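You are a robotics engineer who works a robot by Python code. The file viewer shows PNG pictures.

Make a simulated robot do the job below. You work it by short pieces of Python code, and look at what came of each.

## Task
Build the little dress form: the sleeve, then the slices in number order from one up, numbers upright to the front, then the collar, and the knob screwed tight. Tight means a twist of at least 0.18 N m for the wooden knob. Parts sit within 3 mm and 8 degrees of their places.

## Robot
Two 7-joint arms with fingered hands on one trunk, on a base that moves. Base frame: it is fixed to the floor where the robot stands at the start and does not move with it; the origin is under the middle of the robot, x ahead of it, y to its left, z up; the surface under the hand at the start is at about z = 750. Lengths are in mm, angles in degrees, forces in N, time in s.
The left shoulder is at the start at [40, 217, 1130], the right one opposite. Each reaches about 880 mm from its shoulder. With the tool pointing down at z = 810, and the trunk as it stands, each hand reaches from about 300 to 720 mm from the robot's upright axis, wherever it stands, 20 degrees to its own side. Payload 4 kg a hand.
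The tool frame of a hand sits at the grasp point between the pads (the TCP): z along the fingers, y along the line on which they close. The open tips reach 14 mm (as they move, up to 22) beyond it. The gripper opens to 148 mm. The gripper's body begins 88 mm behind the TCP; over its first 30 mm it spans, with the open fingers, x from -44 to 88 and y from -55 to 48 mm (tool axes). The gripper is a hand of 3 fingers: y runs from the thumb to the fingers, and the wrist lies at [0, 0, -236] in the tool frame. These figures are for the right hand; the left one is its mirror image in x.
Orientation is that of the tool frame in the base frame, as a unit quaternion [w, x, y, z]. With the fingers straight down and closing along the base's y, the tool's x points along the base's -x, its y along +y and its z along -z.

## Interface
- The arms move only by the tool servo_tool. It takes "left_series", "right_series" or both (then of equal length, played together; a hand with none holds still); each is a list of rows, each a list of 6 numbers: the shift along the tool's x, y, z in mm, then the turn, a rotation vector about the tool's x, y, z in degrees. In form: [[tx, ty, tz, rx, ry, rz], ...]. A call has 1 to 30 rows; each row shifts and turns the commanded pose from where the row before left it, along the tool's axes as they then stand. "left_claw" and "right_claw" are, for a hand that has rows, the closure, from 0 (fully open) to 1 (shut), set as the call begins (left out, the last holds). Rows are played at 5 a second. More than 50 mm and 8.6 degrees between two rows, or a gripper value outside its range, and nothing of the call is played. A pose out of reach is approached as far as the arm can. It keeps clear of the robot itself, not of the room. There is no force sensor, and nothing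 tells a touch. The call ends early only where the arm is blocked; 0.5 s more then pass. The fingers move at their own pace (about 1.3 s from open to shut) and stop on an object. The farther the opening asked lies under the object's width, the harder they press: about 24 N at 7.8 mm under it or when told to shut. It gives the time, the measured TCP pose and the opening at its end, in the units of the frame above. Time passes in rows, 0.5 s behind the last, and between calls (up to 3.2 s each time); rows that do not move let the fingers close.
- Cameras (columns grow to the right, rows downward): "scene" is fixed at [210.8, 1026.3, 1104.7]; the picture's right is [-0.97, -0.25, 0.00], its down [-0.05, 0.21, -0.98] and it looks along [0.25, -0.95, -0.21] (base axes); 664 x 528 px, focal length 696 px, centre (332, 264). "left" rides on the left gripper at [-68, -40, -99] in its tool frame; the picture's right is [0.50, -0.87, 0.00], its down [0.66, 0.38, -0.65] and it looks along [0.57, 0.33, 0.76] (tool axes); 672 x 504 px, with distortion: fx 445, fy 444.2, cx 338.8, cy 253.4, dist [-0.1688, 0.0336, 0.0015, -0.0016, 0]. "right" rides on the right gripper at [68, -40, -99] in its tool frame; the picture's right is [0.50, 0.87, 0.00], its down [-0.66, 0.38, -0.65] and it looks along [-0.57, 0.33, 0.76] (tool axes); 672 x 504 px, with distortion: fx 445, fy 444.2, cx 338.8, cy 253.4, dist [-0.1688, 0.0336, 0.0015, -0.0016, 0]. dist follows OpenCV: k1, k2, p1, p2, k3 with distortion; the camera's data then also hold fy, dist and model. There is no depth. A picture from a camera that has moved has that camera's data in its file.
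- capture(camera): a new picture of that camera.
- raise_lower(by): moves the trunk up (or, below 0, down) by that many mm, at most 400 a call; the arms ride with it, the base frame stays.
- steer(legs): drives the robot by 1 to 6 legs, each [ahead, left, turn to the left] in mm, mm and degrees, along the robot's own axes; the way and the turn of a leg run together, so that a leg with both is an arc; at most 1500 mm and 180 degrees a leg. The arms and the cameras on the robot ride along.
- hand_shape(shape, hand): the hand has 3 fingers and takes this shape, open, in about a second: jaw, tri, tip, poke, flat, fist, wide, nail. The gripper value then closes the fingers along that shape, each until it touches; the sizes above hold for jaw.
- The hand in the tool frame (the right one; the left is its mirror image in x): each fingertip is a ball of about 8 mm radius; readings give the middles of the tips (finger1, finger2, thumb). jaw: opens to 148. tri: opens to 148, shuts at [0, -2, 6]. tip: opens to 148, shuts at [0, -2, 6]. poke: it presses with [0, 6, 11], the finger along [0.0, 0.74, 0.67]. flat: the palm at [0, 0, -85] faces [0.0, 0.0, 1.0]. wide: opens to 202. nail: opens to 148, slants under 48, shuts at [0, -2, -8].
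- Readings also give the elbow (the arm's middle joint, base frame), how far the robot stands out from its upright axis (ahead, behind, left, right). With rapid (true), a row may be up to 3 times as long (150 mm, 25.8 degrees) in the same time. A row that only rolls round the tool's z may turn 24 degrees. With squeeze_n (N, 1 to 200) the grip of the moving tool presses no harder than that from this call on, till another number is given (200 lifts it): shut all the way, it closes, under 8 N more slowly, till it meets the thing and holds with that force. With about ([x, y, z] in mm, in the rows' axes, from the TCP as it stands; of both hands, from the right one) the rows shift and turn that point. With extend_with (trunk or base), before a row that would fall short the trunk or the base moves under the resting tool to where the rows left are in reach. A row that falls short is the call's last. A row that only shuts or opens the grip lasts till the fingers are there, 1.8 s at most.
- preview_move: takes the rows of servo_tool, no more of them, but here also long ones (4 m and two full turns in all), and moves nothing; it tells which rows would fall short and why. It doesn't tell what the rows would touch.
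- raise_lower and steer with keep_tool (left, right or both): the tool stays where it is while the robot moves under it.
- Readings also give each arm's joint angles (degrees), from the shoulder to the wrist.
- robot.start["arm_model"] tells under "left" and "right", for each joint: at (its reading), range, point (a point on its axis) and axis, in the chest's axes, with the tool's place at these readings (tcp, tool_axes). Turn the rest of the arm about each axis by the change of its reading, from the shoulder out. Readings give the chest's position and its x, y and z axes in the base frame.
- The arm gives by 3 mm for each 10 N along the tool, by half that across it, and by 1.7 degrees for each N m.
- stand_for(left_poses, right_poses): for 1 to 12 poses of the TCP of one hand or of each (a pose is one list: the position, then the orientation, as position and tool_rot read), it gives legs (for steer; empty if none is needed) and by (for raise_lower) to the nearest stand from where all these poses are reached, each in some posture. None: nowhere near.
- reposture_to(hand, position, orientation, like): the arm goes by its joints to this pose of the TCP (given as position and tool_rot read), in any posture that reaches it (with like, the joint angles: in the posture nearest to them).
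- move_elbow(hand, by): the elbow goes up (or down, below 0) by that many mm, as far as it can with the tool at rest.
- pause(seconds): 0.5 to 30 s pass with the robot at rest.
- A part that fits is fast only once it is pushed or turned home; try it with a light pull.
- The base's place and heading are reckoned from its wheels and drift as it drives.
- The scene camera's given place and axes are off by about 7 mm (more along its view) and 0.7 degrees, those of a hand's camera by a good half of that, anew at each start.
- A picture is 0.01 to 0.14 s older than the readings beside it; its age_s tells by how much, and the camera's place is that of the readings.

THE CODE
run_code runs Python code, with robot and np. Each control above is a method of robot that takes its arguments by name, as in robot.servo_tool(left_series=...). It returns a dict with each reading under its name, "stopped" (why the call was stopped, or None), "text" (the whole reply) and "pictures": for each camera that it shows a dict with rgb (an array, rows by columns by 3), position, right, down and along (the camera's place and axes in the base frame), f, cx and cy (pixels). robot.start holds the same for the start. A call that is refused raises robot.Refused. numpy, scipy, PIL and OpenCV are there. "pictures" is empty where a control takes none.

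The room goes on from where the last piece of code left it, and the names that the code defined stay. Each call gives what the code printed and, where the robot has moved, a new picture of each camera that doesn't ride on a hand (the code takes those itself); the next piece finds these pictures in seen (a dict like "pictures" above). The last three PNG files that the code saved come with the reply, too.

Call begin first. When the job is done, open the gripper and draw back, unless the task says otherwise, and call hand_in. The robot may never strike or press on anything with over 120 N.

Request:
begin()

```text
The code runs in /workdir/runs/start0.
t: 0.0
left_position: [477.6, 423.2, 1041.3]
left_tool_rot: [0.0, 0.001, 1.0, 0.0]
left_finger_gap: 147.8
left_shape: jaw
left_fingertips: [[-71.4, 41.3, 6.2], [70.6, 41.2, 6.1], [0.5, -81.5, 6.6]]
left_joint angles: [114.1, 62.1, -97.1, 90.2, -126.5, 131.1, -108.9]
left_elbow: [221.4, 525.6, 1204.7]
right_position: [450.2, -43.2, 1033.9]
right_tool_rot: [-0.001, 0.002, 1.0, 0.0]
right_finger_gap: 147.9
right_shape: jaw
right_fingertips: [[71.0, 41.4, 5.9], [-70.6, 40.6, 5.5], [-0.4, -81.9, 6.4]]
right_joint angles: [104.1, 19.6, -82.6, 100.3, -117.4, 123.1, 130.3]
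right_elbow: [381.6, -309.8, 1216.5]
trunk travel left (down, up): [-300.0, 206.0]
robot x, y, heading: [2.4, -1.7, -0.0]
stands out: [570.0, 276.0, 595.0, 369.0]
chest position: [3.9, 3.0, 1127.8]
chest axes: [[1.0, 0.0, -0.0044], [0.0, 1.0, -0.0015], [0.0044, 0.0015, 1.0]]
at 0 s; pictures: scene
```

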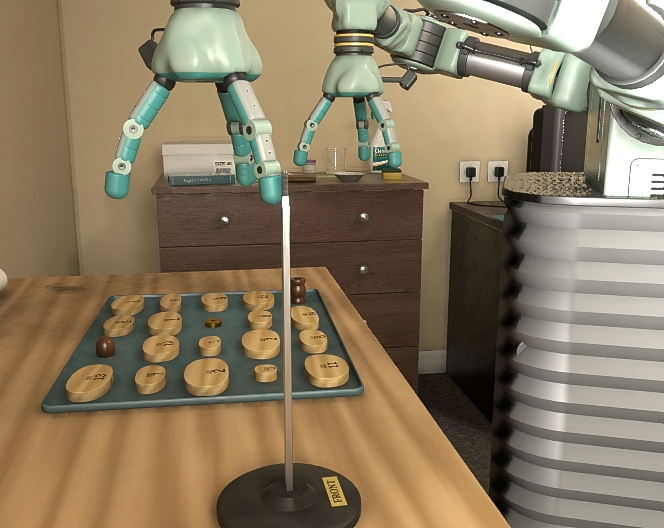

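```python
from PIL import Image
import json
print({k:(v if k not in('pictures',) else list(v)) for k,v in robot.start.items()})
for c in ['left','right','scene']:
    r=robot.capture(camera=c)
    p=r['pictures'][c]
    print({k:v for k,v in p.items() if k!='rgb'})
    im=Image.fromarray(p['rgb'])
    im.resize((im.width*2,im.height*2),Image.LANCZOS).save(c+'.png')
```

```text
{'stopped': None, 'text': 't: 0.0\nleft_position: [477.6, 423.2, 1041.3]\nleft_tool_rot: [0.0, 0.001, 1.0, 0.0]\nleft_finger_gap: 147.8\nleft_shape: jaw\nleft_fingertips: [[-71.4, 41.3, 6.2], [70.6, 41.2, 6.1], [0.5, -81.5, 6.6]]\nleft_joint angles: [114.1, 62.1, -97.1, 90.2, -126.5, 131.1, -108.9]\nleft_elbow: [221.4, 525.6, 1204.7]\nright_position: [450.2, -43.2, 1033.9]\nright_tool_rot: [-0.001, 0.002, 1.0, 0.0]\nright_finger_gap: 147.9\nright_shape: jaw\nright_fingertips: [[71.0, 41.4, 5.9], [-70.6, 40.6, 5.5], [-0.4, -81.9, 6.4]]\nright_joint angles: [104.1, 19.6, -82.6, 100.3, -117.4, 123.1, 130.3]\nright_elbow: [381.6, -309.8, 1216.5]\ntrunk travel left (down, up): [-300.0, 206.0]\nrobot x, y, heading: [2.4, -1.7, -0.0]\nstands out: [570.0, 276.0, 595.0, 369.0]\nchest position: [3.9, 3.0, 1127.8]\nchest axes: [[1.0, 0.0, -0.0044], [0.0, 1.0, -0.0015], [0.0044, 0.0015, 1.0]]', 't': 0.0, 'left_position': [477.6, 423.2, 1041.3], 'left_tool_rot': [0.0, 0.001, 1.0, 0.0], 'left_finger_gap': 147.8, 'left_shape': 'jaw', 'left_fingertips': [[-71.4, 41.3, 6.2], [70.6, 41.2, 6.1], [0.5, -81.5, 6.6]], 'left_joint angles': [114.1, 62.1, -97.1, 90.2, -126.5, 131.1, -108.9], 'left_elbow': [221.4, 525.6, 1204.7], 'right_position': [450.2, -43.2, 1033.9], 'right_tool_rot': [-0.001, 0.002, 1.0, 0.0], 'right_finger_gap': 147.9, 'right_shape': 'jaw', 'right_fingertips': [[71.0, 41.4, 5.9], [-70.6, 40.6, 5.5],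 [-0.4, -81.9, 6.4]], 'right_joint angles': [104.1, 19.6, -82.6, 100.3, -117.4, 123.1, 130.3], 'right_elbow': [381.6, -309.8, 1216.5], 'trunk travel left (down, up)': [-300.0, 206.0], 'robot x, y, heading': [2.4, -1.7, -0.0], 'stands out': [570.0, 276.0, 595.0, 369.0], 'chest position': [3.9, 3.0, 1127.8], 'chest axes': [[1.0, 0.0, -0.0044], [0.0, 1.0, -0.0015], [0.0044, 0.0015, 1.0]], 'pictures': ['scene', 'right', 'left'], 'arm_model': {'left': {'at': [114.12, 62.11, -97.06, 90.19, -126.45, 131.08, -108.94], 'range': [[-66.0, 170.0], [-23.0, 147.0], [-147.0, 147.0], [2.0, 144.0], [-164.0, 164.0], [-164.0, 164.0], [-172.0, 172.0]], 'point': [[35.0, 144.7, 1.2], [35.0, 214.8, 1.3], [81.7, 311.6, 22.6], [216.1, 523.6, 79.8], [304.4, 508.5, 107.8], [464.7, 420.2, 154.8], [465.1, 420.3, 99.8]], 'axis': [[0.0, -1.0, -0.0015], [-0.4127, -0.0014, 0.9109], [-0.4261, -0.8836, -0.1944], [0.3107, 0.0589, -0.9487], [-0.8482, 0.4675, -0.2488], [-0.2854, 0.8179, 0.4997], [-0.0086, -0.0023, 1.0]], 'slides': [False, False, False, False, False, False, False], 'tcp': [466.7, 420.8, -80.9], 'tool_axes': [[-1.0, -0.0001, -0.0086], [-0.0002, 1.0, 0.0024], [0.0086, 0.0023, -1.0]]}, 'right': {'at': [104.07, 19.59, -82.63, 100.3, -117.42, 123.06, 130.29], 'range': [[-66.0, 170.0], [-23.0, 147.0], [-147.0, 147.0], [2.0, 144.0], [-164.0, 164.0], [-164.0, 164.0], [-172.0, 172.0]], 'point': [[35.0, -148.1, 0.8], [35.0, -218.3, 0.7], [135.0, -255.1, 26.1], [377.1, -312.8, 91.8], [416.6, -230.7, 114.3], [439.7, -45.7, 145.1], [440.1, -45.6, 90.1]], 'axis': [[0.0, -1.0, -0.0015], [0.2473, 0.0015, -0.9689], [0.9129, -0.3356, 0.2325], [-0.287, -0.1223, 0.9501], [0.1225, 0.979, 0.163], [-0.5546, 0.6639, -0.5017], [0.0068, 0.0034, -1.0]], 'slides': [False, False, False, False, False, False, False], 'tcp':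 [441.3, -45.0, -90.6], 'tool_axes': [[-1.0, 0.003, -0.0068], [0.003, 1.0, 0.0034], [0.0068, 0.0034, -1.0]]}}}
{'position': array([ 544.1,  384.7, 1141.4]), 'right': array([-5.012e-01, -8.654e-01,  7.000e-04]), 'down': array([-0.6549,  0.3799,  0.6533]), 'along': array([-0.5655,  0.3269, -0.7571]), 'f': 445.0, 'cx': 338.8, 'cy': 253.4, 'fy': 444.2, 'dist': array([-0.1688,  0.0336,  0.0015, -0.0016,  0.    ]), 'model': 'radial', 'age_s': 0.033}
{'position': array([ 381.2,  -80.8, 1133.4]), 'right': array([-4.985e-01,  8.669e-01,  8.000e-04]), 'down': array([0.657 , 0.3771, 0.6529]), 'along': array([ 0.5656,  0.326 , -0.7575]), 'f': 445.0, 'cx': 338.8, 'cy': 253.4, 'fy': 444.2, 'dist': array([-0.1688,  0.0336,  0.0015, -0.0016,  0.    ]), 'model': 'radial', 'age_s': 0.041}
{'position': array([ 210.8, 1026.3, 1104.7]), 'right': array([-0.9678, -0.2516,  0.    ]), 'down': array([-0.054 ,  0.2078, -0.9767]), 'along': array([ 0.2457, -0.9453, -0.2147]), 'f': 696.3, 'cx': 332.0, 'cy': 264.0, 'age_s': 0.053}
at 0 s; pictures: left.png, right.png, scene.png
```

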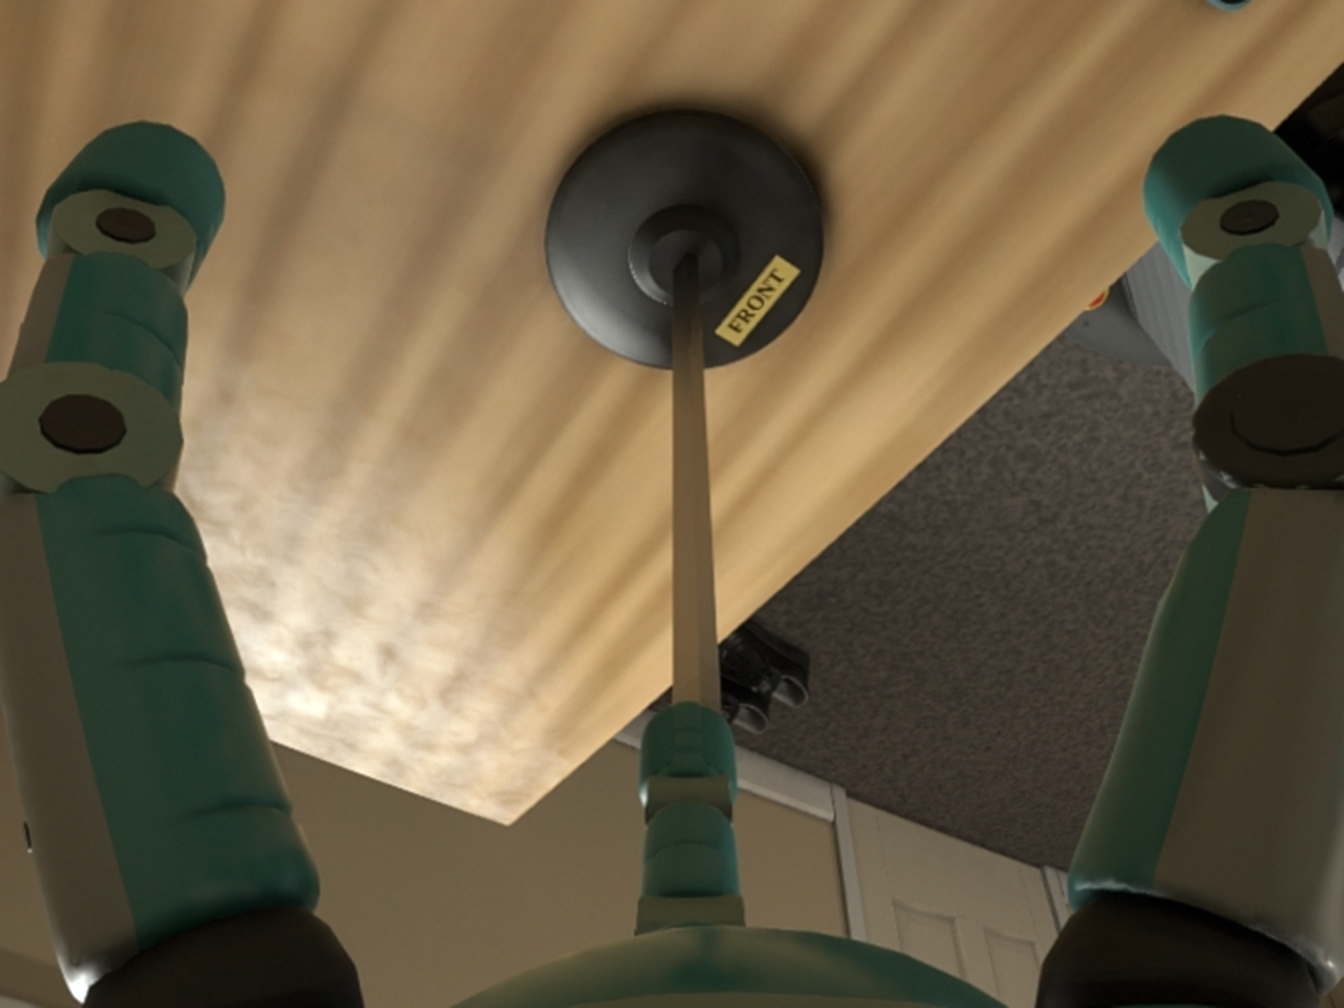

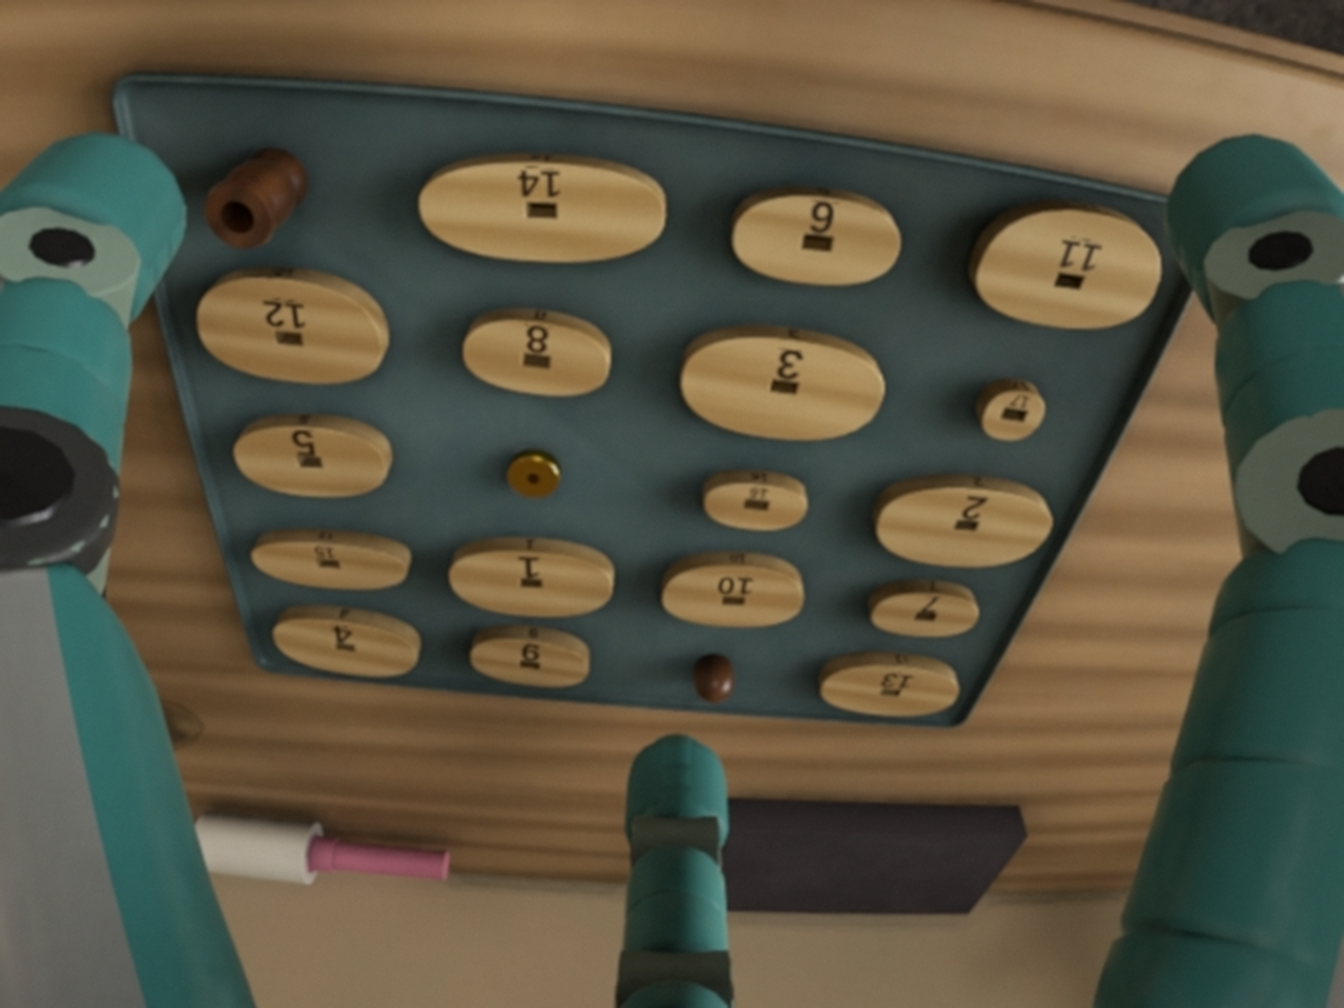

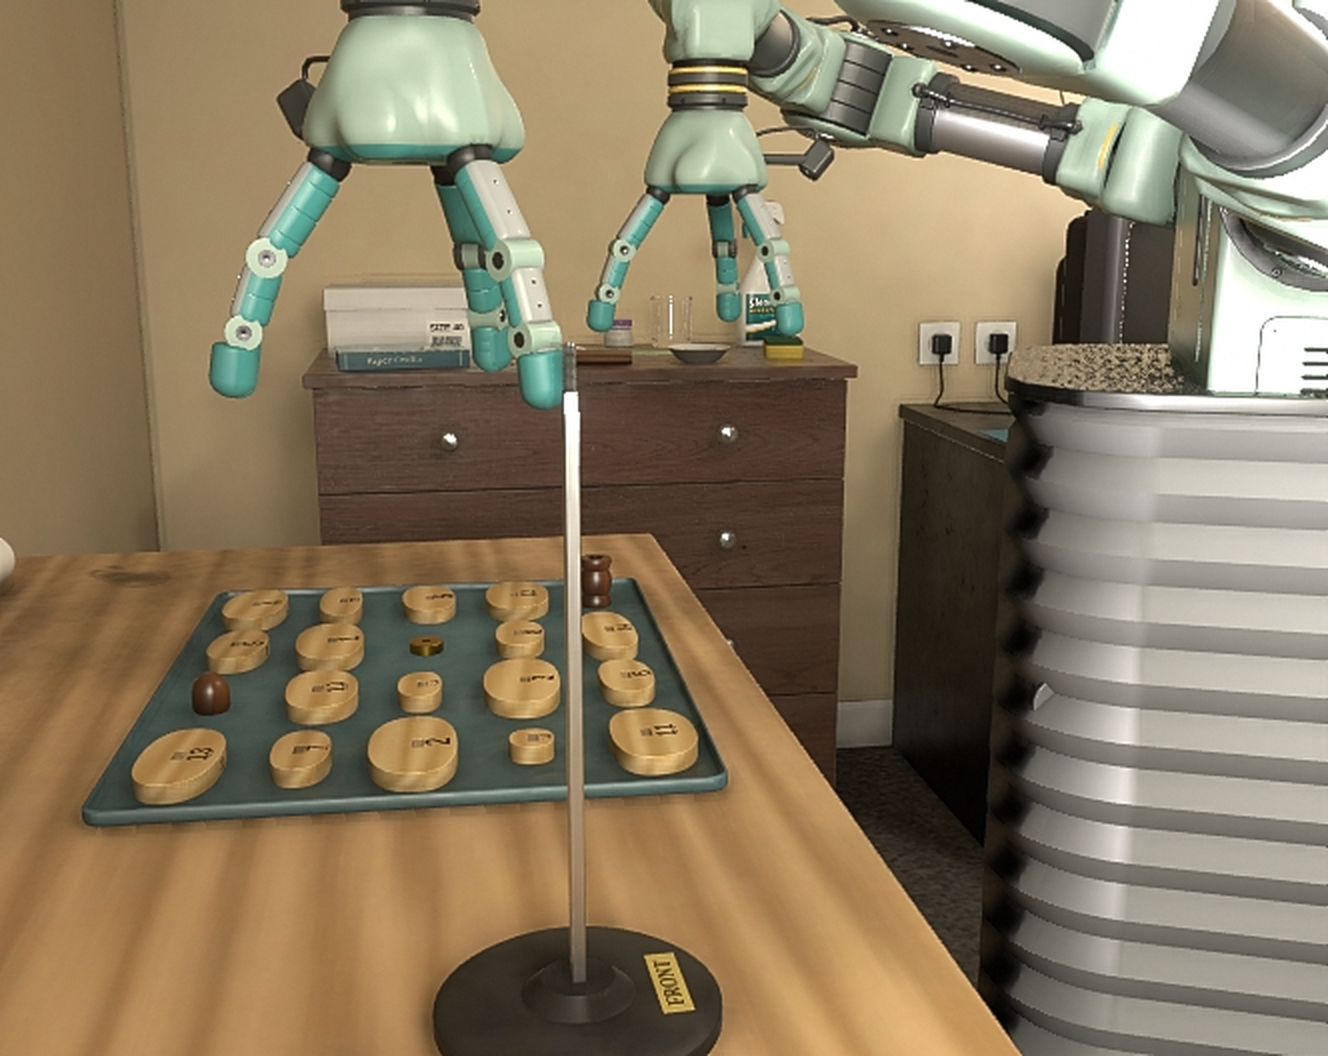

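```python
import cv2, time
from scipy.spatial.transform import Rotation as Ro
np.set_printoptions(precision=2,suppress=True,linewidth=160)
def q2R(q): return Ro.from_quat([q[1],q[2],q[3],q[0]]).as_matrix()
def R2q(R):
    q=Ro.from_matrix(R).as_quat(); return [float(q[3]),float(q[0]),float(q[1]),float(q[2])]
def camR(p): return np.array([p['right'],p['down'],p['along']]).T
def Kd(p):
    K=np.array([[p['f'],0,p['cx']],[0,p.get('fy',p['f']),p['cy']],[0,0,1.]])
    d=np.array(p.get('dist',np.zeros(5)),float)
    return K,d
def ray(p,uv):
    K,d=Kd(p)
    uv=np.array(uv,float).reshape(-1,1,2)
    n=cv2.undistortPointsIter(uv,K,d,None,None,(cv2.TERM_CRITERIA_COUNT|cv2.TERM_CRITERIA_EPS,50,1e-10)).reshape(-1,2)
    v=np.c_[n,np.ones(len(n))]@camR(p).T
    return v/np.linalg.norm(v,axis=1,keepdims=True)
def onz(p,uv,z):
    v=ray(p,uv); o=np.array(p['position'])
    P=o+v*((z-o[2])/v[:,2])[:,None]
    return P[0] if np.ndim(uv)==1 else P
def proj(p,P):
    K,d=Kd(p)
    P1=np.array(P,float).reshape(-1,3)
    c=(P1-np.array(p['position']))@camR(p)
    x=c[:,0]/c[:,2]; y=c[:,1]/c[:,2]; r2=x*x+y*y
    k=1+d[0]*r2+d[1]*r2*r2+d[4]*r2**3
    xd=x*k+2*d[2]*x*y+d[3]*(r2+2*x*x); yd=y*k+d[2]*(r2+2*y*y)+2*d[3]*x*y
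    uv=np.c_[K[0,0]*xd+K[0,2],K[1,1]*yd+K[1,2]]
    return uv[0] if np.ndim(P)==1 else uv
def tri(obs):
    A=np.zeros((3,3));b=np.zeros(3)
    for p,uv in obs:
        v=ray(p,uv)[0];M=np.eye(3)-np.outer(v,v);A+=M;b+=M@np.array(p['position'])
    P=np.linalg.solve(A,b)
    return P,[proj(p,P)-np.array(uv) for p,uv in obs]
PICS=[]
def cap(c):
    r=robot.capture(camera=c); p=dict(r['pictures'][c]); p['cam']=c
    p['read']={k:v for k,v in r.items() if k not in('pictures','text')}
    p['id']=len(PICS); PICS.append(p); return p
def save(p,name,s=2,box=None):
    im=Image.fromarray(p['rgb'] if isinstance(p,dict) else p)
    if box: im=im.crop(box)
    im.resize((int(im.width*s),int(im.height*s)),Image.BICUBIC).save(name+'.png')
L0=cap('left');R0=cap('right');S0=cap('scene')
print(L0['read'].keys())
print('stand',tri([(L0,(342.5,130)),(S0,(289,490))]))
print('knob',tri([(R0,(357,340)),(S0,(105.5,346))]))
print('collar',tri([(R0,(266.5,239)),(S0,(213.5,320))]))
print('sleeve top',tri([(R0,(118.5,108)),(S0,(298,279))]))
px={14:(542,210),6:(818,243),11:(1069,282),12:(289,338),8:(537,360),3:(785,387),17:(1014,414),5:(310,462),16:(757,504),2:(967,524),15:(329,564),1:(531,582),10:(733,600),7:(926,615),4:(345,647),9:(530,664),13:(890,692)}
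for k in sorted(px): print(k,onz(R0,np.array(px[k])/2,768))
save(S0,'a',6,(250,150,330,260))
save(S0,'b',5,(200,440,380,528))
```

```text
dict_keys(['stopped', 'taken'])
stand (array([392.87, 471.11, 764.09]), [array([-2.93, -2.17]), array([ 3.43, -1.22])])
knob (array([773.78, 172.66, 768.36]), [array([-0.17,  0.89]), array([0.62, 0.61])])
collar (array([679.45,   1.25, 764.42]), [array([-0.35,  1.37]), array([0.77, 0.58])])
sleeve top (array([ 585.14, -169.38,  800.44]), [array([-0.46,  1.83]), array([0.77, 0.41])])
1 [747.56  30.88 768.  ]
2 [583.96 223.98 768.  ]
3 [560.8   83.38 768.  ]
4 [864.84 -50.27 768.  ]
5 [ 724.08 -109.42  768.  ]
6 [490.5   53.59 768.  ]
7 [654.13 253.4  768.  ]
8 [606.98 -28.09 768.  ]
9 [817.89  60.72 768.  ]
10 [701.38 141.88 768.  ]
11 [444.14 165.06 768.  ]
12 [ 653.74 -139.28  768.  ]
13 [725.83 283.25 768.  ]
14 [536.98 -57.79 768.  ]
15 [794.77 -79.47 768.  ]
16 [630.88 112.74 768.  ]
17 [514.01 194.19 768.  ]
at 0 s; pictures: a.png, b.png
```

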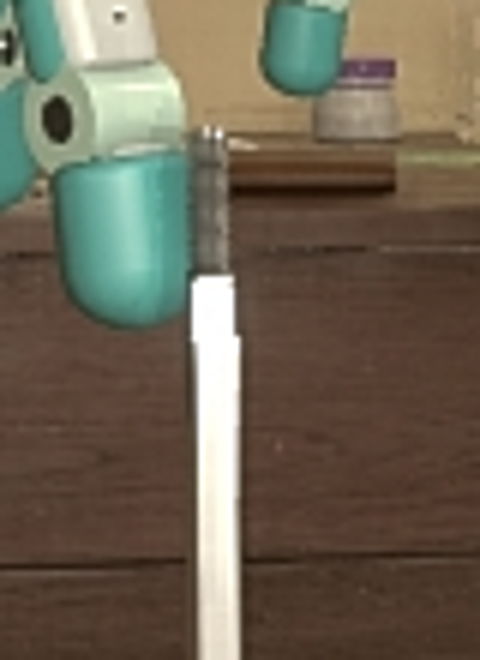

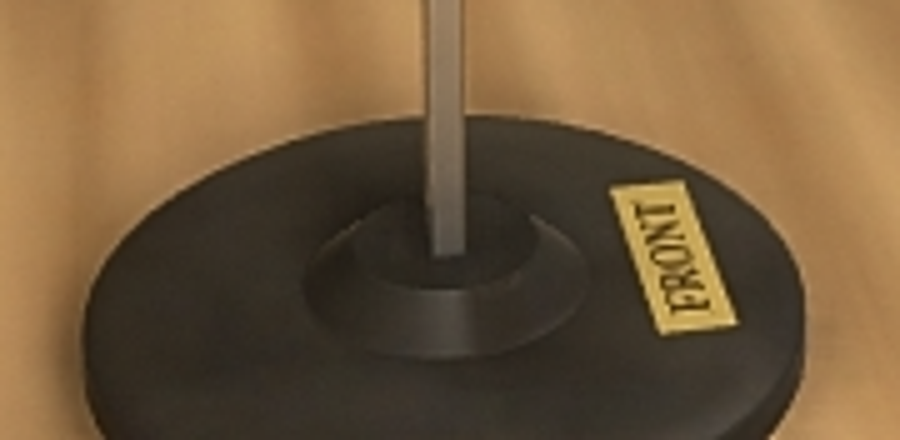

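```python
print(onz(L0,np.array([(1344,62),(1100,290),(720,640),(510,825),(270,740)])/2,750))
print(onz(R0,np.array([(1030,0),(1344,75)])/2,750))
print(onz(S0,np.array([(1020,1056),(650,535),(0,558)])/2,750))
print('tray',onz(R0,np.array([(120,78),(260,665),(962,722),(1200,205)])/2,755))
# rod top using vertical line
for xy in [(393,471),(390,480),(388,485)]:
    for z in (770,1030,1050,1060): print(xy,z,proj(S0,[*xy,z]),proj(L0,[*xy,z]))
print(robot.capture(camera='left')['text'])
r=robot.pause(seconds=0.5); print(r['text'])
```

```text
[[331.57 157.02 750.  ]
 [270.09 297.91 750.  ]
 [135.3  588.28 750.  ]
 [  7.08 864.38 750.  ]
 [202.1  957.79 750.  ]]
[[359.95  72.72 750.  ]
 [295.8  215.8  750.  ]]
[[ 197.35  461.93  750.  ]
 [ 622.92 -494.72  750.  ]
 [1273.05 -208.78  750.  ]]
tray [[ 570.97 -247.25  755.  ]
 [ 934.48  -97.49  755.  ]
 [ 740.8   367.89  755.  ]
 [ 381.22  200.32  755.  ]]
(393, 471) 770 [292.26 482.88] [339.62 130.44]
(393, 471) 1030 [288.47 201.86] [340.89 383.91]
(393, 471) 1050 [288.15 178.01] [341.02 424.24]
(393, 471) 1060 [287.98 165.95] [341.09 446.4 ]
(390, 480) 770 [292.38 488.32] [332.7  137.58]
(390, 480) 1030 [288.54 203.32] [327.24 392.3 ]
(390, 480) 1050 [288.22 179.09] [326.43 432.04]
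(390, 480) 1060 [288.05 166.84] [325.99 453.79]
(388, 485) 770 [292.8  491.46] [329.11 141.78]
(388, 485) 1030 [288.97 204.16] [320.32 397.08]
(388, 485) 1050 [288.64 179.72] [319.06 436.45]
(388, 485) 1060 [288.48 167.36] [318.39 457.96]
taken
t: 0.5
left_position: [477.3, 422.7, 1041.6]
left_tool_rot: [-0.001, 0.001, 1.0, -0.001]
left_finger_gap: 147.8
left_shape: jaw
left_fingertips: [[-71.4, 41.3, 6.2], [70.6, 41.2, 6.1], [0.5, -81.5, 6.6]]
left_joint angles: [114.2, 62.1, -97.1, 90.2, -126.4, 131.2, -108.9]
left_elbow: [219.4, 523.1, 1206.2]
right_position: [450.7, -43.5, 1033.6]
right_tool_rot: [-0.002, 0.002, 1.0, 0.0]
right_finger_gap: 147.9
right_shape: jaw
right_fingertips: [[71.0, 41.4, 5.9], [-70.6, 40.6, 5.5], [-0.4, -81.9, 6.4]]
right_joint angles: [104.1, 19.6, -82.7, 100.1, -117.4, 123.1, 130.1]
right_elbow: [383.3, -308.8, 1219.1]
trunk travel left (down, up): [-300.0, 206.0]
robot x, y, heading: [2.4, -1.7, -0.0]
stands out: [570.0, 276.0, 595.0, 369.0]
chest position: [3.9, 3.0, 1127.8]
chest axes: [[1.0, 0.0, -0.0045], [0.0, 1.0, -0.0015], [0.0045, 0.0015, 1.0]]
at 1 s; pictures: scene
```

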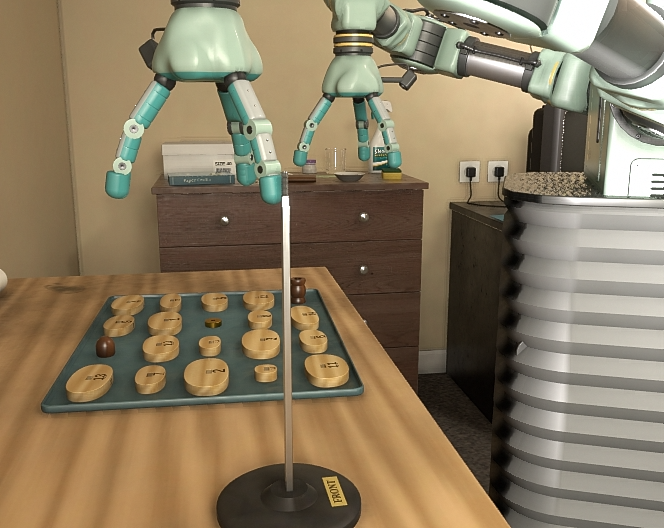

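```python
ST={}
def upd(r):
    for k,v in r.items():
        if k not in('pictures','text'): ST[k]=v
    if r.get('stopped'): print('STOPPED:',r['stopped'])
    return r
upd(r)
def pose(h): return np.array(ST[h+'_position'],float), q2R(ST[h+'_tool_rot'])
def Rz(a): return Ro.from_euler('z',a,degrees=True).as_matrix()
RD=np.diag([-1.,1,-1])
def Rdown(yaw): return Rz(yaw)@RD
def yawof(R): return np.degrees(np.arctan2(-R[0,1],R[1,1]))
def rows_to(p0,R0,p1,R1,step=30,astep=8,n=None):
    rv=Ro.from_matrix(R0.T@R1).as_rotvec()
    ang=np.degrees(np.linalg.norm(rv))
    if n is None: n=int(max(1,np.ceil(np.linalg.norm(p1-p0)/step),np.ceil(ang/astep)))
    rows=[];R=R0.copy();dR=Ro.from_rotvec(rv/n).as_matrix()
    for i in range(n):
        rows.append([float(x) for x in list(R.T@(p1-p0)/n)+list(np.degrees(rv/n))]);R=R@dR
    return rows
def play(h,rows,**kw):
    for i in range(0,len(rows),30):
        r=upd(robot.servo_tool(**{h+'_series':rows[i:i+30]},**kw))
        if r.get('stopped'): print(r['text']); break
    return r
def go(h,p,R=None,step=30,astep=8,**kw):
    p0,R0=pose(h)
    if R is None: R=R0
    return play(h,rows_to(p0,R0,np.array(p,float),R,step,astep),**kw)
def show(h):
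    p,R=pose(h); print(h,p,'yaw %.2f'%yawof(R),'z',R[:,2].round(4),'gap',ST[h+'_finger_gap'],'q',ST[h+'_joint angles'],'elbow',ST[h+'_elbow'])
p,R=pose('left')
r=go('left',p+[30,-10,0],step=10)
r=go('left',p+[45,-25,70],Rdown(0),step=25)
print(r['text'],r['pictures'].keys())
L1=cap('left');save(L1,'a',1.5)
```

```text
t: 3.9
left_position: [522.7, 396.6, 1110.4]
left_tool_rot: [-0.001, 0.001, 1.0, -0.001]
left_finger_gap: 147.8
left_shape: jaw
left_fingertips: [[-71.4, 41.3, 6.2], [70.6, 41.2, 6.1], [0.5, -81.5, 6.6]]
left_joint angles: [121.4, 49.6, -102.0, 73.2, -125.7, 136.8, -117.7]
left_elbow: [264.9, 477.1, 1261.0]
right_position: [450.2, -43.5, 1033.5]
right_tool_rot: [-0.002, 0.002, 1.0, 0.0]
right_finger_gap: 147.9
right_shape: jaw
right_fingertips: [[71.0, 41.4, 5.9], [-70.6, 40.6, 5.5], [-0.4, -81.9, 6.4]]
right_joint angles: [104.1, 19.5, -82.7, 100.3, -117.4, 123.1, 130.3]
right_elbow: [385.7, -308.4, 1218.6]
left joints allow a turn about the tool's z of: [60.0, -310.0]
trunk travel left (down, up): [-300.0, 206.0]
robot x, y, heading: [2.4, -1.7, -0.0]
stands out: [617.0, 276.0, 546.0, 369.0]
chest position: [5.0, 0.2, 1128.8]
chest axes: [[1.0, 0.0, -0.0047], [0.0, 1.0, -0.001], [0.0047, 0.001, 1.0]] dict_keys([])
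at 4 s; pictures: scene, a.png
```

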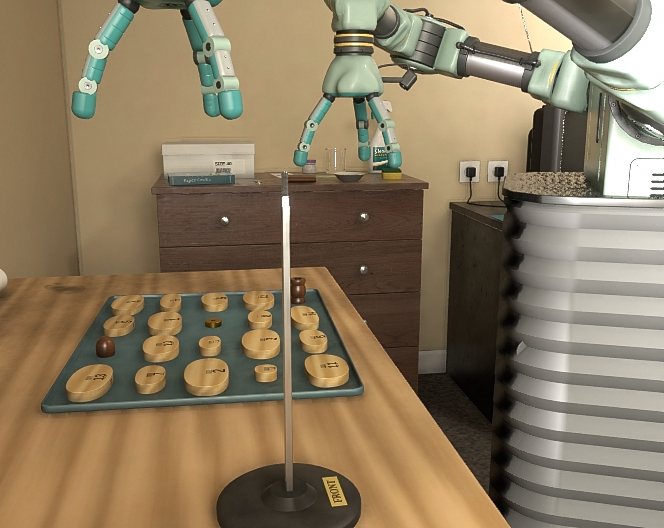

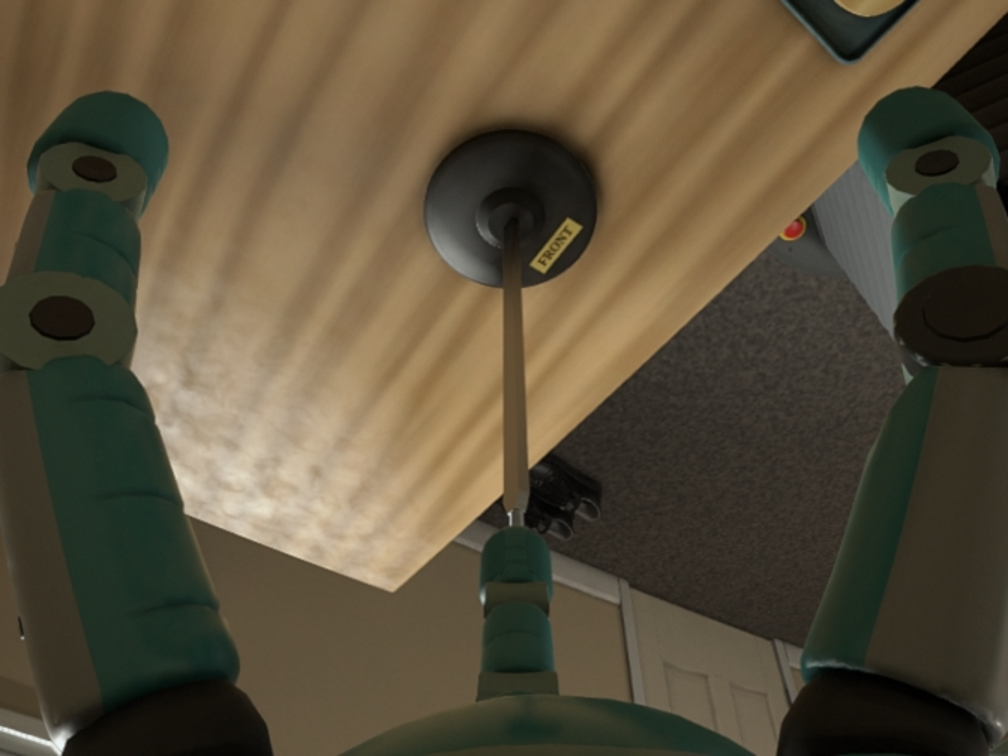

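```python
r=go('left',[480,330,1130],Rdown(0))
r=go('left',[380,280,1130],Rdown(65),astep=8)
show('left');print(ST['stands out'])
L2=cap('left');save(L2,'a',1.5)
```

```text
left [ 379.3  282.3 1131.5] yaw 65.35 z [ 0.  0. -1.] gap 147.8 q [120.2, 54.4, -82.0, 111.9, -119.5, 147.0, -19.4] elbow [243.5, 497.1, 1252.0]
[533.0, 276.0, 568.0, 369.0]
at 8 s; pictures: scene, a.png
```

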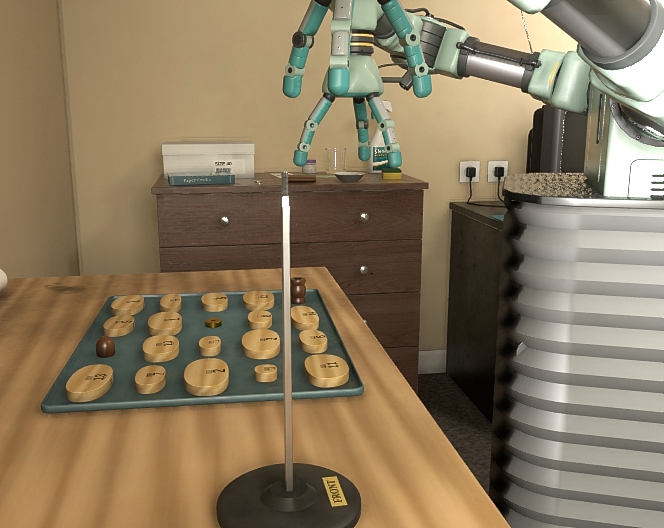

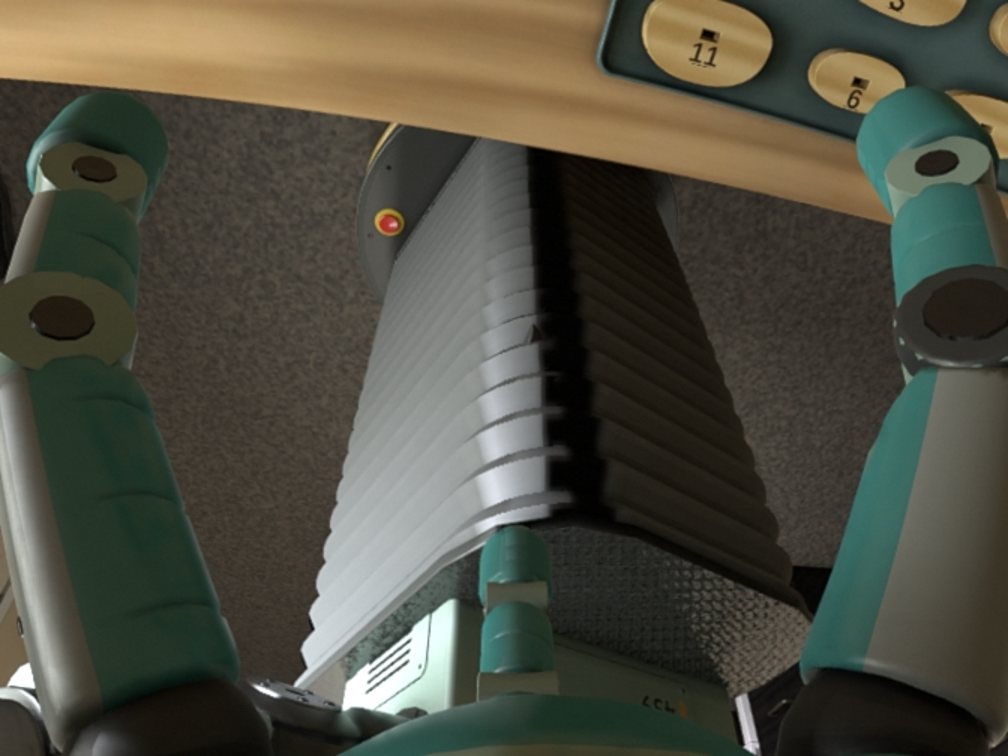

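```python
from scipy.optimize import least_squares
AM=robot.start['arm_model']
def rotm(ax,a):
    ax=np.array(ax,float);ax=ax/np.linalg.norm(ax);K=np.array([[0,-ax[2],ax[1]],[ax[2],0,-ax[0]],[-ax[1],ax[0],0]])
    return np.eye(3)+np.sin(a)*K+(1-np.cos(a))*K@K
def fk(h,q):
    m=AM[h];R=np.eye(3);t=np.zeros(3);pts=[]
    for i in range(7):
        p=np.array(m['point'][i]);pts.append(R@p+t)
        Ri=rotm(m['axis'][i],np.radians(q[i]-m['at'][i]))
        t=t+R@(p-Ri@p);R=R@Ri
    return R@np.array(m['tcp'])+t,R@np.array(m['tool_axes']).T,np.array(pts)
P,R,pts=fk('left',ST['left_joint angles']);C=np.array(ST['chest axes']).T
print(C@P+ST['chest position'],pose('left')[0],C@pts[3]+ST['chest position'])
TH=24.
def T2B(u,v,z=0): return Rz(TH)@np.array([u,v,z],float)
def B2T(P): return Rz(-TH)@np.array(P,float)
POS={k:onz(R0,np.array(px[k])/2,766) for k in px}
POS.update(sleeve=np.array([585,-169,790.]),collar=np.array([679,1,760.]),knob=np.array([774,173,770.]))
for k in POS: print(k,B2T(POS[k]))
print(B2T([393,468,1056]))
for hd in (50,69):
  pass
poses=[list(map(float,POS[k]))+R2q(Rdown(114)) for k in (4,13,11,'sleeve',15,9)]+[[393,468,1090]+R2q(Rdown(114))]
for a in ('right_poses','left_poses'):
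    try: print(a,robot.stand_for(**{a:poses})['text'])
    except Exception as e: print(e)
```

```text
[ 374.57  280.6  1134.  ] [ 379.3  282.3 1131.5] [ 242.83  496.28 1250.6 ]
14 [ 467.88 -271.44  766.  ]
6 [ 470.74 -150.12  766.  ]
11 [473.74 -28.77 766.  ]
12 [ 541.81 -394.04  766.  ]
8 [ 544.32 -272.78  766.  ]
3 [ 547.49 -151.51  766.  ]
17 [549.84 -30.59 766.  ]
5 [ 618.63 -395.38  766.  ]
16 [ 623.87 -153.2   766.  ]
2 [626.27 -31.83 766.  ]
15 [ 695.81 -396.78  766.  ]
1 [ 697.57 -276.11  766.  ]
10 [ 700.54 -155.27  766.  ]
7 [702.76 -33.5  766.  ]
4 [ 772.11 -398.61  766.  ]
9 [ 774.37 -277.46  766.  ]
13 [780.82 -35.4  766.  ]
sleeve [ 465.69 -392.33  790.  ]
collar [ 620.7  -275.26  760.  ]
knob [ 777.45 -156.77  770.  ]
[ 549.38  267.69 1056.  ]
right_poses legs: [[150.0, -75.0, 0.0], [0.0, 0.0, 90.0]]
by: 100.0
left_poses legs: [[150.0, -75.0, 0.0], [0.0, 0.0, -60.0]]
by: 100.0
at 8 s; pictures: scene
```

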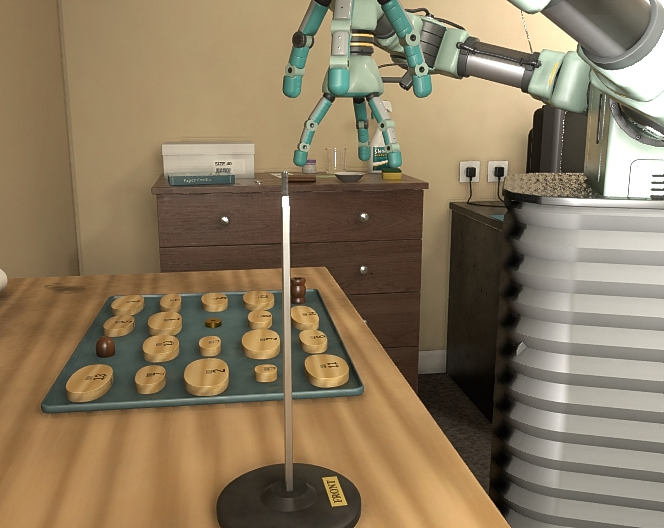

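```python
def ik(h,P,R,q0,w=0.02):
    rg=np.array(AM[h]['range']);mid=rg.mean(1);half=(rg[:,1]-rg[:,0])/2
    def f(q):
        p,r,_=fk(h,q)
        return np.r_[p-P,300*Ro.from_matrix(R.T@r).as_rotvec(),w*100*((q-mid)/half)**3]
    s=least_squares(f,np.clip(q0,rg[:,0]+1,rg[:,1]-1),bounds=(rg[:,0],rg[:,1]),max_nfev=60)
    return s.x,np.linalg.norm(s.fun[:6]),np.minimum(s.x-rg[:,0],rg[:,1]-s.x)
T={k:POS[k] for k in (4,13,11,'sleeve',14)};T['rod']=np.array([393,468,1100.]);T['4up']=POS[4]+[0,0,120]
def test(u0,v0,phi,zc,yaw,verbose=True):
    c=T2B(u0,v0,zc);Rc=Rz(TH+phi);out=[]
    for k,P in T.items():
        q0=np.array([90,40,-82,70,-110,115,0.]);best=None
        for j7 in (-90,90):
            q0[6]=j7
            q,e,m=ik('right',Rc.T@(P-c),Rc.T@Rdown(yaw),q0)
            if best is None or e-0.01*m.min()<best[1]-0.01*best[2].min(): best=(q,e,m)
        print('  ',k,best[0].round(0),'err %.1f'%best[1])
t0=time.time()
for cfg in [(55,-30,50,1200,114),(55,-60,65,1200,114),(55,-60,65,1200,-66)]:
    print(cfg);test(*cfg)
print(time.time()-t0)
```

```text
(55, -30, 50, 1200, 114)
   4 [ 10.  85. -59.  45. -72.  64. -22.] err 0.0
   13 [  65.   63.  -90.   63. -112.   77.   28.] err 0.0
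   11 [  49.   70.  -89.  132. -152.   87.   93.] err 0.0
   sleeve [  47.  119. -125.  121. -130.   22.   64.] err 0.0
   14 [  41.  105. -112.  132. -156.   42.   94.] err 0.1
   rod [ 113.   30. -105.   82. -106.  110.   63.] err 0.0
   4up [ 18. 101. -64.  59. -73.  70. -19.] err 0.0
(55, -60, 65, 1200, 114)
   4 [-14.  92. -88.  50.   3.  50. -50.] err 0.0
   13 [  42.   81.  -73.   72. -107.   70.   35.] err 0.0
   11 [  14.   82.  -62.  137. -155.   80.  104.] err 0.0
   sleeve [ -26.  100. -105.  120.  -56.  -50.   47.] err 0.0
   14 [  78.  129. -144.  133. -153.   49.   75.] err 0.1
   rod [ 115.   48. -105.   91. -111.  115.   68.] err 0.0
   4up [  51.  114. -109.   63.  -60.   63.  -22.] err 0.0
(55, -60, 65, 1200, -66)
   4 [-16.  92. -86.  50.   4.  51. 129.] err 0.0
   13 [  47.   81.  -79.   72. -105.   68. -144.] err 0.0
   11 [ -8.  78. -36. 137.  73. -86. 147.] err 0.0
   sleeve [  55.  129. -146.  120.   34.  -13.   96.] err 0.0
   14 [  49.  111. -137.  133.   17.  -35.  141.] err 0.0
   rod [ 116.   48. -107.   91. -110.  114. -112.] err 0.0
   4up [   7.  109. -100.   63.  -10.   54.  134.] err 0.0
5.879802227020264
at 8 s; pictures: none, as the robot has not moved
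```

```python
for z in (990,1000,1010,1020,1030):
    print(z,onz(S0,np.array([(560,197),(620,200),(503,188)]),z).round(0).tolist(),onz(L2,np.array([(310,672),(400,590),(480,530),(550,505),(620,520),(700,555),(790,595)])/1.5,z)[:,:2].round(0).tolist())
print(B2T(onz(L2,np.array([(0,78),(400,123),(880,220)])/1.5,750).T).T)
```

```text
990 [[148.0, 31.0, 990.0], [73.0, 45.0, 990.0], [226.0, -66.0, 990.0]] [[-81.0, 157.0], [80.0, 159.0], [168.0, 153.0], [211.0, 133.0], [224.0, 91.0], [225.0, 23.0], [226.0, -71.0]]
1000 [[154.0, 118.0, 1000.0], [85.0, 131.0, 1000.0], [224.0, 29.0, 1000.0]] [[-59.0, 164.0], [95.0, 166.0], [180.0, 160.0], [221.0, 141.0], [233.0, 100.0], [234.0, 36.0], [235.0, -54.0]]
1010 [[159.0, 204.0, 1010.0], [97.0, 216.0, 1010.0], [223.0, 124.0, 1010.0]] [[-37.0, 171.0], [110.0, 173.0], [191.0, 167.0], [231.0, 149.0], [242.0, 110.0], [243.0, 48.0], [244.0, -38.0]]
1020 [[164.0, 291.0, 1020.0], [109.0, 302.0, 1020.0], [222.0, 219.0, 1020.0]] [[-15.0, 178.0], [125.0, 180.0], [203.0, 175.0], [240.0, 157.0], [251.0, 120.0], [253.0, 61.0], [253.0, -21.0]]
1030 [[170.0, 378.0, 1030.0], [121.0, 387.0, 1030.0], [220.0, 315.0, 1030.0]] [[6.0, 185.0], [141.0, 187.0], [214.0, 182.0], [250.0, 166.0], [260.0, 130.0], [262.0, 73.0], [263.0, -5.0]]
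[[ 354.94  475.96  750.  ]
 [ 360.44  164.08  750.  ]
 [ 367.21 -231.49  750.  ]]
at 8 s; pictures: none, as the robot has not moved
```

```python
r=upd(robot.raise_lower(by=110))
r=upd(robot.steer(legs=[[0,0,69]]));print(r['text'])
x,y,hd=ST['robot x, y, heading']
d=Rz(-hd)@(T2B(40,-50)-[x,y,0]);print(d)
r=upd(robot.steer(legs=[[float(d[0]),float(d[1]),0]]));print(r['text'])
for c,n in(('right','a'),('left','b')): save(cap(c),n,1.5)
```

```text
t: 13.1
left_position: [-124.9, 456.0, 1242.4]
left_tool_rot: [-0.001, 0.921, -0.391, -0.001]
left_finger_gap: 147.8
left_shape: jaw
left_fingertips: [[-71.4, 41.3, 6.2], [70.6, 41.2, 6.1], [0.5, -81.5, 6.6]]
left_joint angles: [119.7, 54.5, -81.8, 112.3, -119.4, 146.7, -19.0]
left_elbow: [-375.1, 406.3, 1362.2]
right_position: [203.6, 405.8, 1143.7]
right_tool_rot: [-0.002, -0.564, 0.826, -0.001]
right_finger_gap: 147.9
right_shape: jaw
right_fingertips: [[71.0, 41.4, 5.9], [-70.6, 40.6, 5.5], [-0.4, -81.9, 6.4]]
right_joint angles: [103.8, 19.6, -82.5, 100.3, -117.7, 123.3, 130.2]
right_elbow: [427.9, 246.1, 1329.8]
trunk travel left (down, up): [-411.0, 95.0]
robot x, y, heading: [2.6, -2.5, 69.1]
stands out: [534.0, 276.0, 567.0, 370.0]
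chest position: [0.9, 6.6, 1240.5]
chest axes: [[0.3607, 0.9327, -0.0045], [-0.9327, 0.3607, -0.0007], [0.0009, 0.0044, 1.0]]
[ -5.77 -60.31   0.  ]
t: 15.0
left_position: [-74.0, 428.3, 1241.6]
left_tool_rot: [-0.001, 0.921, -0.389, -0.001]
left_finger_gap: 147.8
left_shape: jaw
left_fingertips: [[-71.4, 41.3, 6.2], [70.6, 41.2, 6.1], [0.5, -81.5, 6.6]]
left_joint angles: [119.7, 54.6, -81.8, 112.3, -119.5, 146.8, -19.0]
left_elbow: [-321.6, 374.0, 1360.1]
right_position: [253.3, 378.7, 1144.6]
right_tool_rot: [-0.001, -0.565, 0.825, -0.002]
right_finger_gap: 147.9
right_shape: jaw
right_fingertips: [[71.0, 41.4, 5.9], [-70.6, 40.6, 5.5], [-0.4, -81.9, 6.4]]
right_joint angles: [103.8, 19.5, -82.5, 100.3, -117.7, 123.3, 130.2]
right_elbow: [483.3, 218.0, 1331.0]
trunk travel left (down, up): [-411.0, 95.0]
robot x, y, heading: [52.8, -27.2, 69.1]
stands out: [534.0, 276.0, 571.0, 367.0]
chest position: [53.6, -20.6, 1239.4]
chest axes: [[0.3585, 0.9335, -0.0044], [-0.9335, 0.3585, -0.0029], [-0.0011, 0.0051, 1.0]]
at 15 s; pictures: scene, a.png, b.png
```

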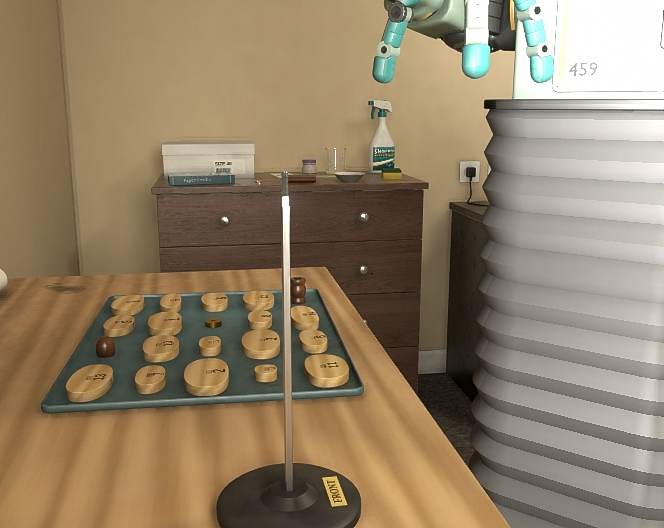

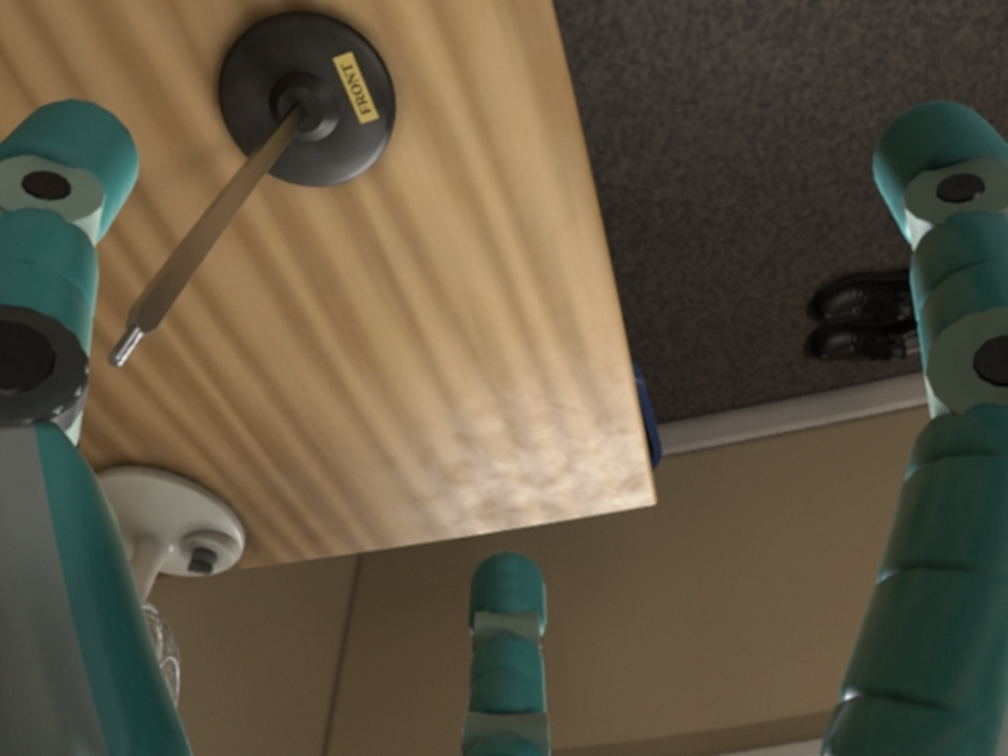

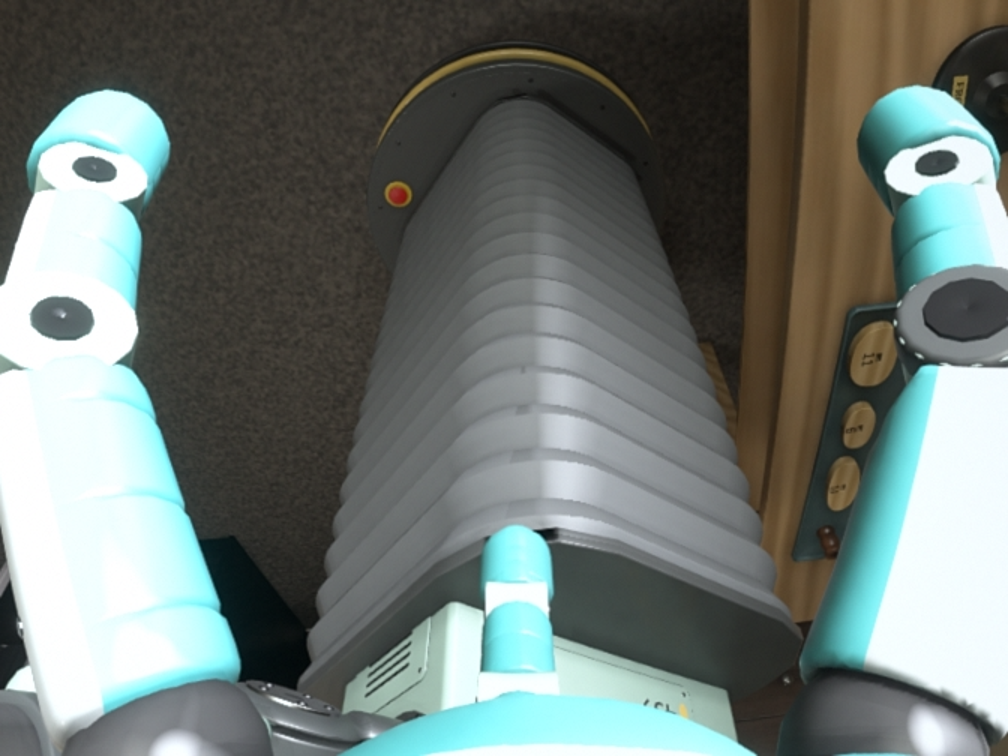

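```python
def trunk(z):
    d=z-ST['chest position'][2]
    if abs(d)>8: upd(robot.raise_lower(by=float(d)))
def shot(c='right'):
    upd(robot.pause(seconds=0.5))
    p=cap(c)
    if c!='scene': p['P'],p['R']=pose(c)
    return p
go('right',T2B(600,-100,1144),Rdown(114));show('right')
trunk(1160);show('right')
SV=[]
for u,v,z in [(640,-200,1000),(620,-130,900),(750,-130,900),(750,-330,900),(620,-330,900)]:
    go('right',T2B(u,v,z),Rdown(114),step=40);show('right');SV.append(shot())
for i,n in zip((0,1,3),'abc'): save(SV[i],n,1.5)
```

```text
right [ 593.3  152.9 1139.5] yaw 114.24 z [-0.01  0.   -1.  ] gap 147.9 q [124.1, 79.0, -102.3, 113.5, -125.9, 135.3, 30.1] elbow [634.4, -113.9, 1291.8]
right [ 593.4  151.8 1061. ] yaw 114.24 z [-0.01  0.   -1.  ] gap 147.9 q [125.2, 79.0, -103.5, 113.4, -125.6, 135.0, 30.2] elbow [632.3, -116.6, 1211.3]
right [664.8  76.3 998.6] yaw 113.67 z [ 0.  0. -1.] gap 147.9 q [121.9, 93.8, -105.2, 110.8, -136.1, 134.3, 13.1] elbow [617.2, -191.8, 1155.4]
right [617.9 134.8 899.9] yaw 114.24 z [ 0. -0. -1.] gap 147.9 q [109.4, 85.6, -115.1, 116.1, -122.9, 101.4, 43.6] elbow [630.3, -146.2, 1168.5]
right [737.7 185.1 899.8] yaw 113.83 z [ 0. -0. -1.] gap 147.9 q [104.7, 74.5, -115.0, 82.5, -113.6, 95.4, 23.0] elbow [639.0, -78.6, 1186.1]
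right [819.3   3.3 900.9] yaw 113.83 z [ 0.  0. -1.] gap 147.9 q [108.0, 94.0, -111.3, 75.2, -123.1, 104.2, -6.2] elbow [616.9, -189.6, 1152.0]
right [702.1 -50.  902.7] yaw 114.34 z [ 0.  0. -1.] gap 147.9 q [109.1, 112.9, -105.8, 108.8, -134.9, 115.3, 3.0] elbow [560.2, -291.2, 1122.7]
at 31 s; pictures: scene, a.png, b.png, c.png
```

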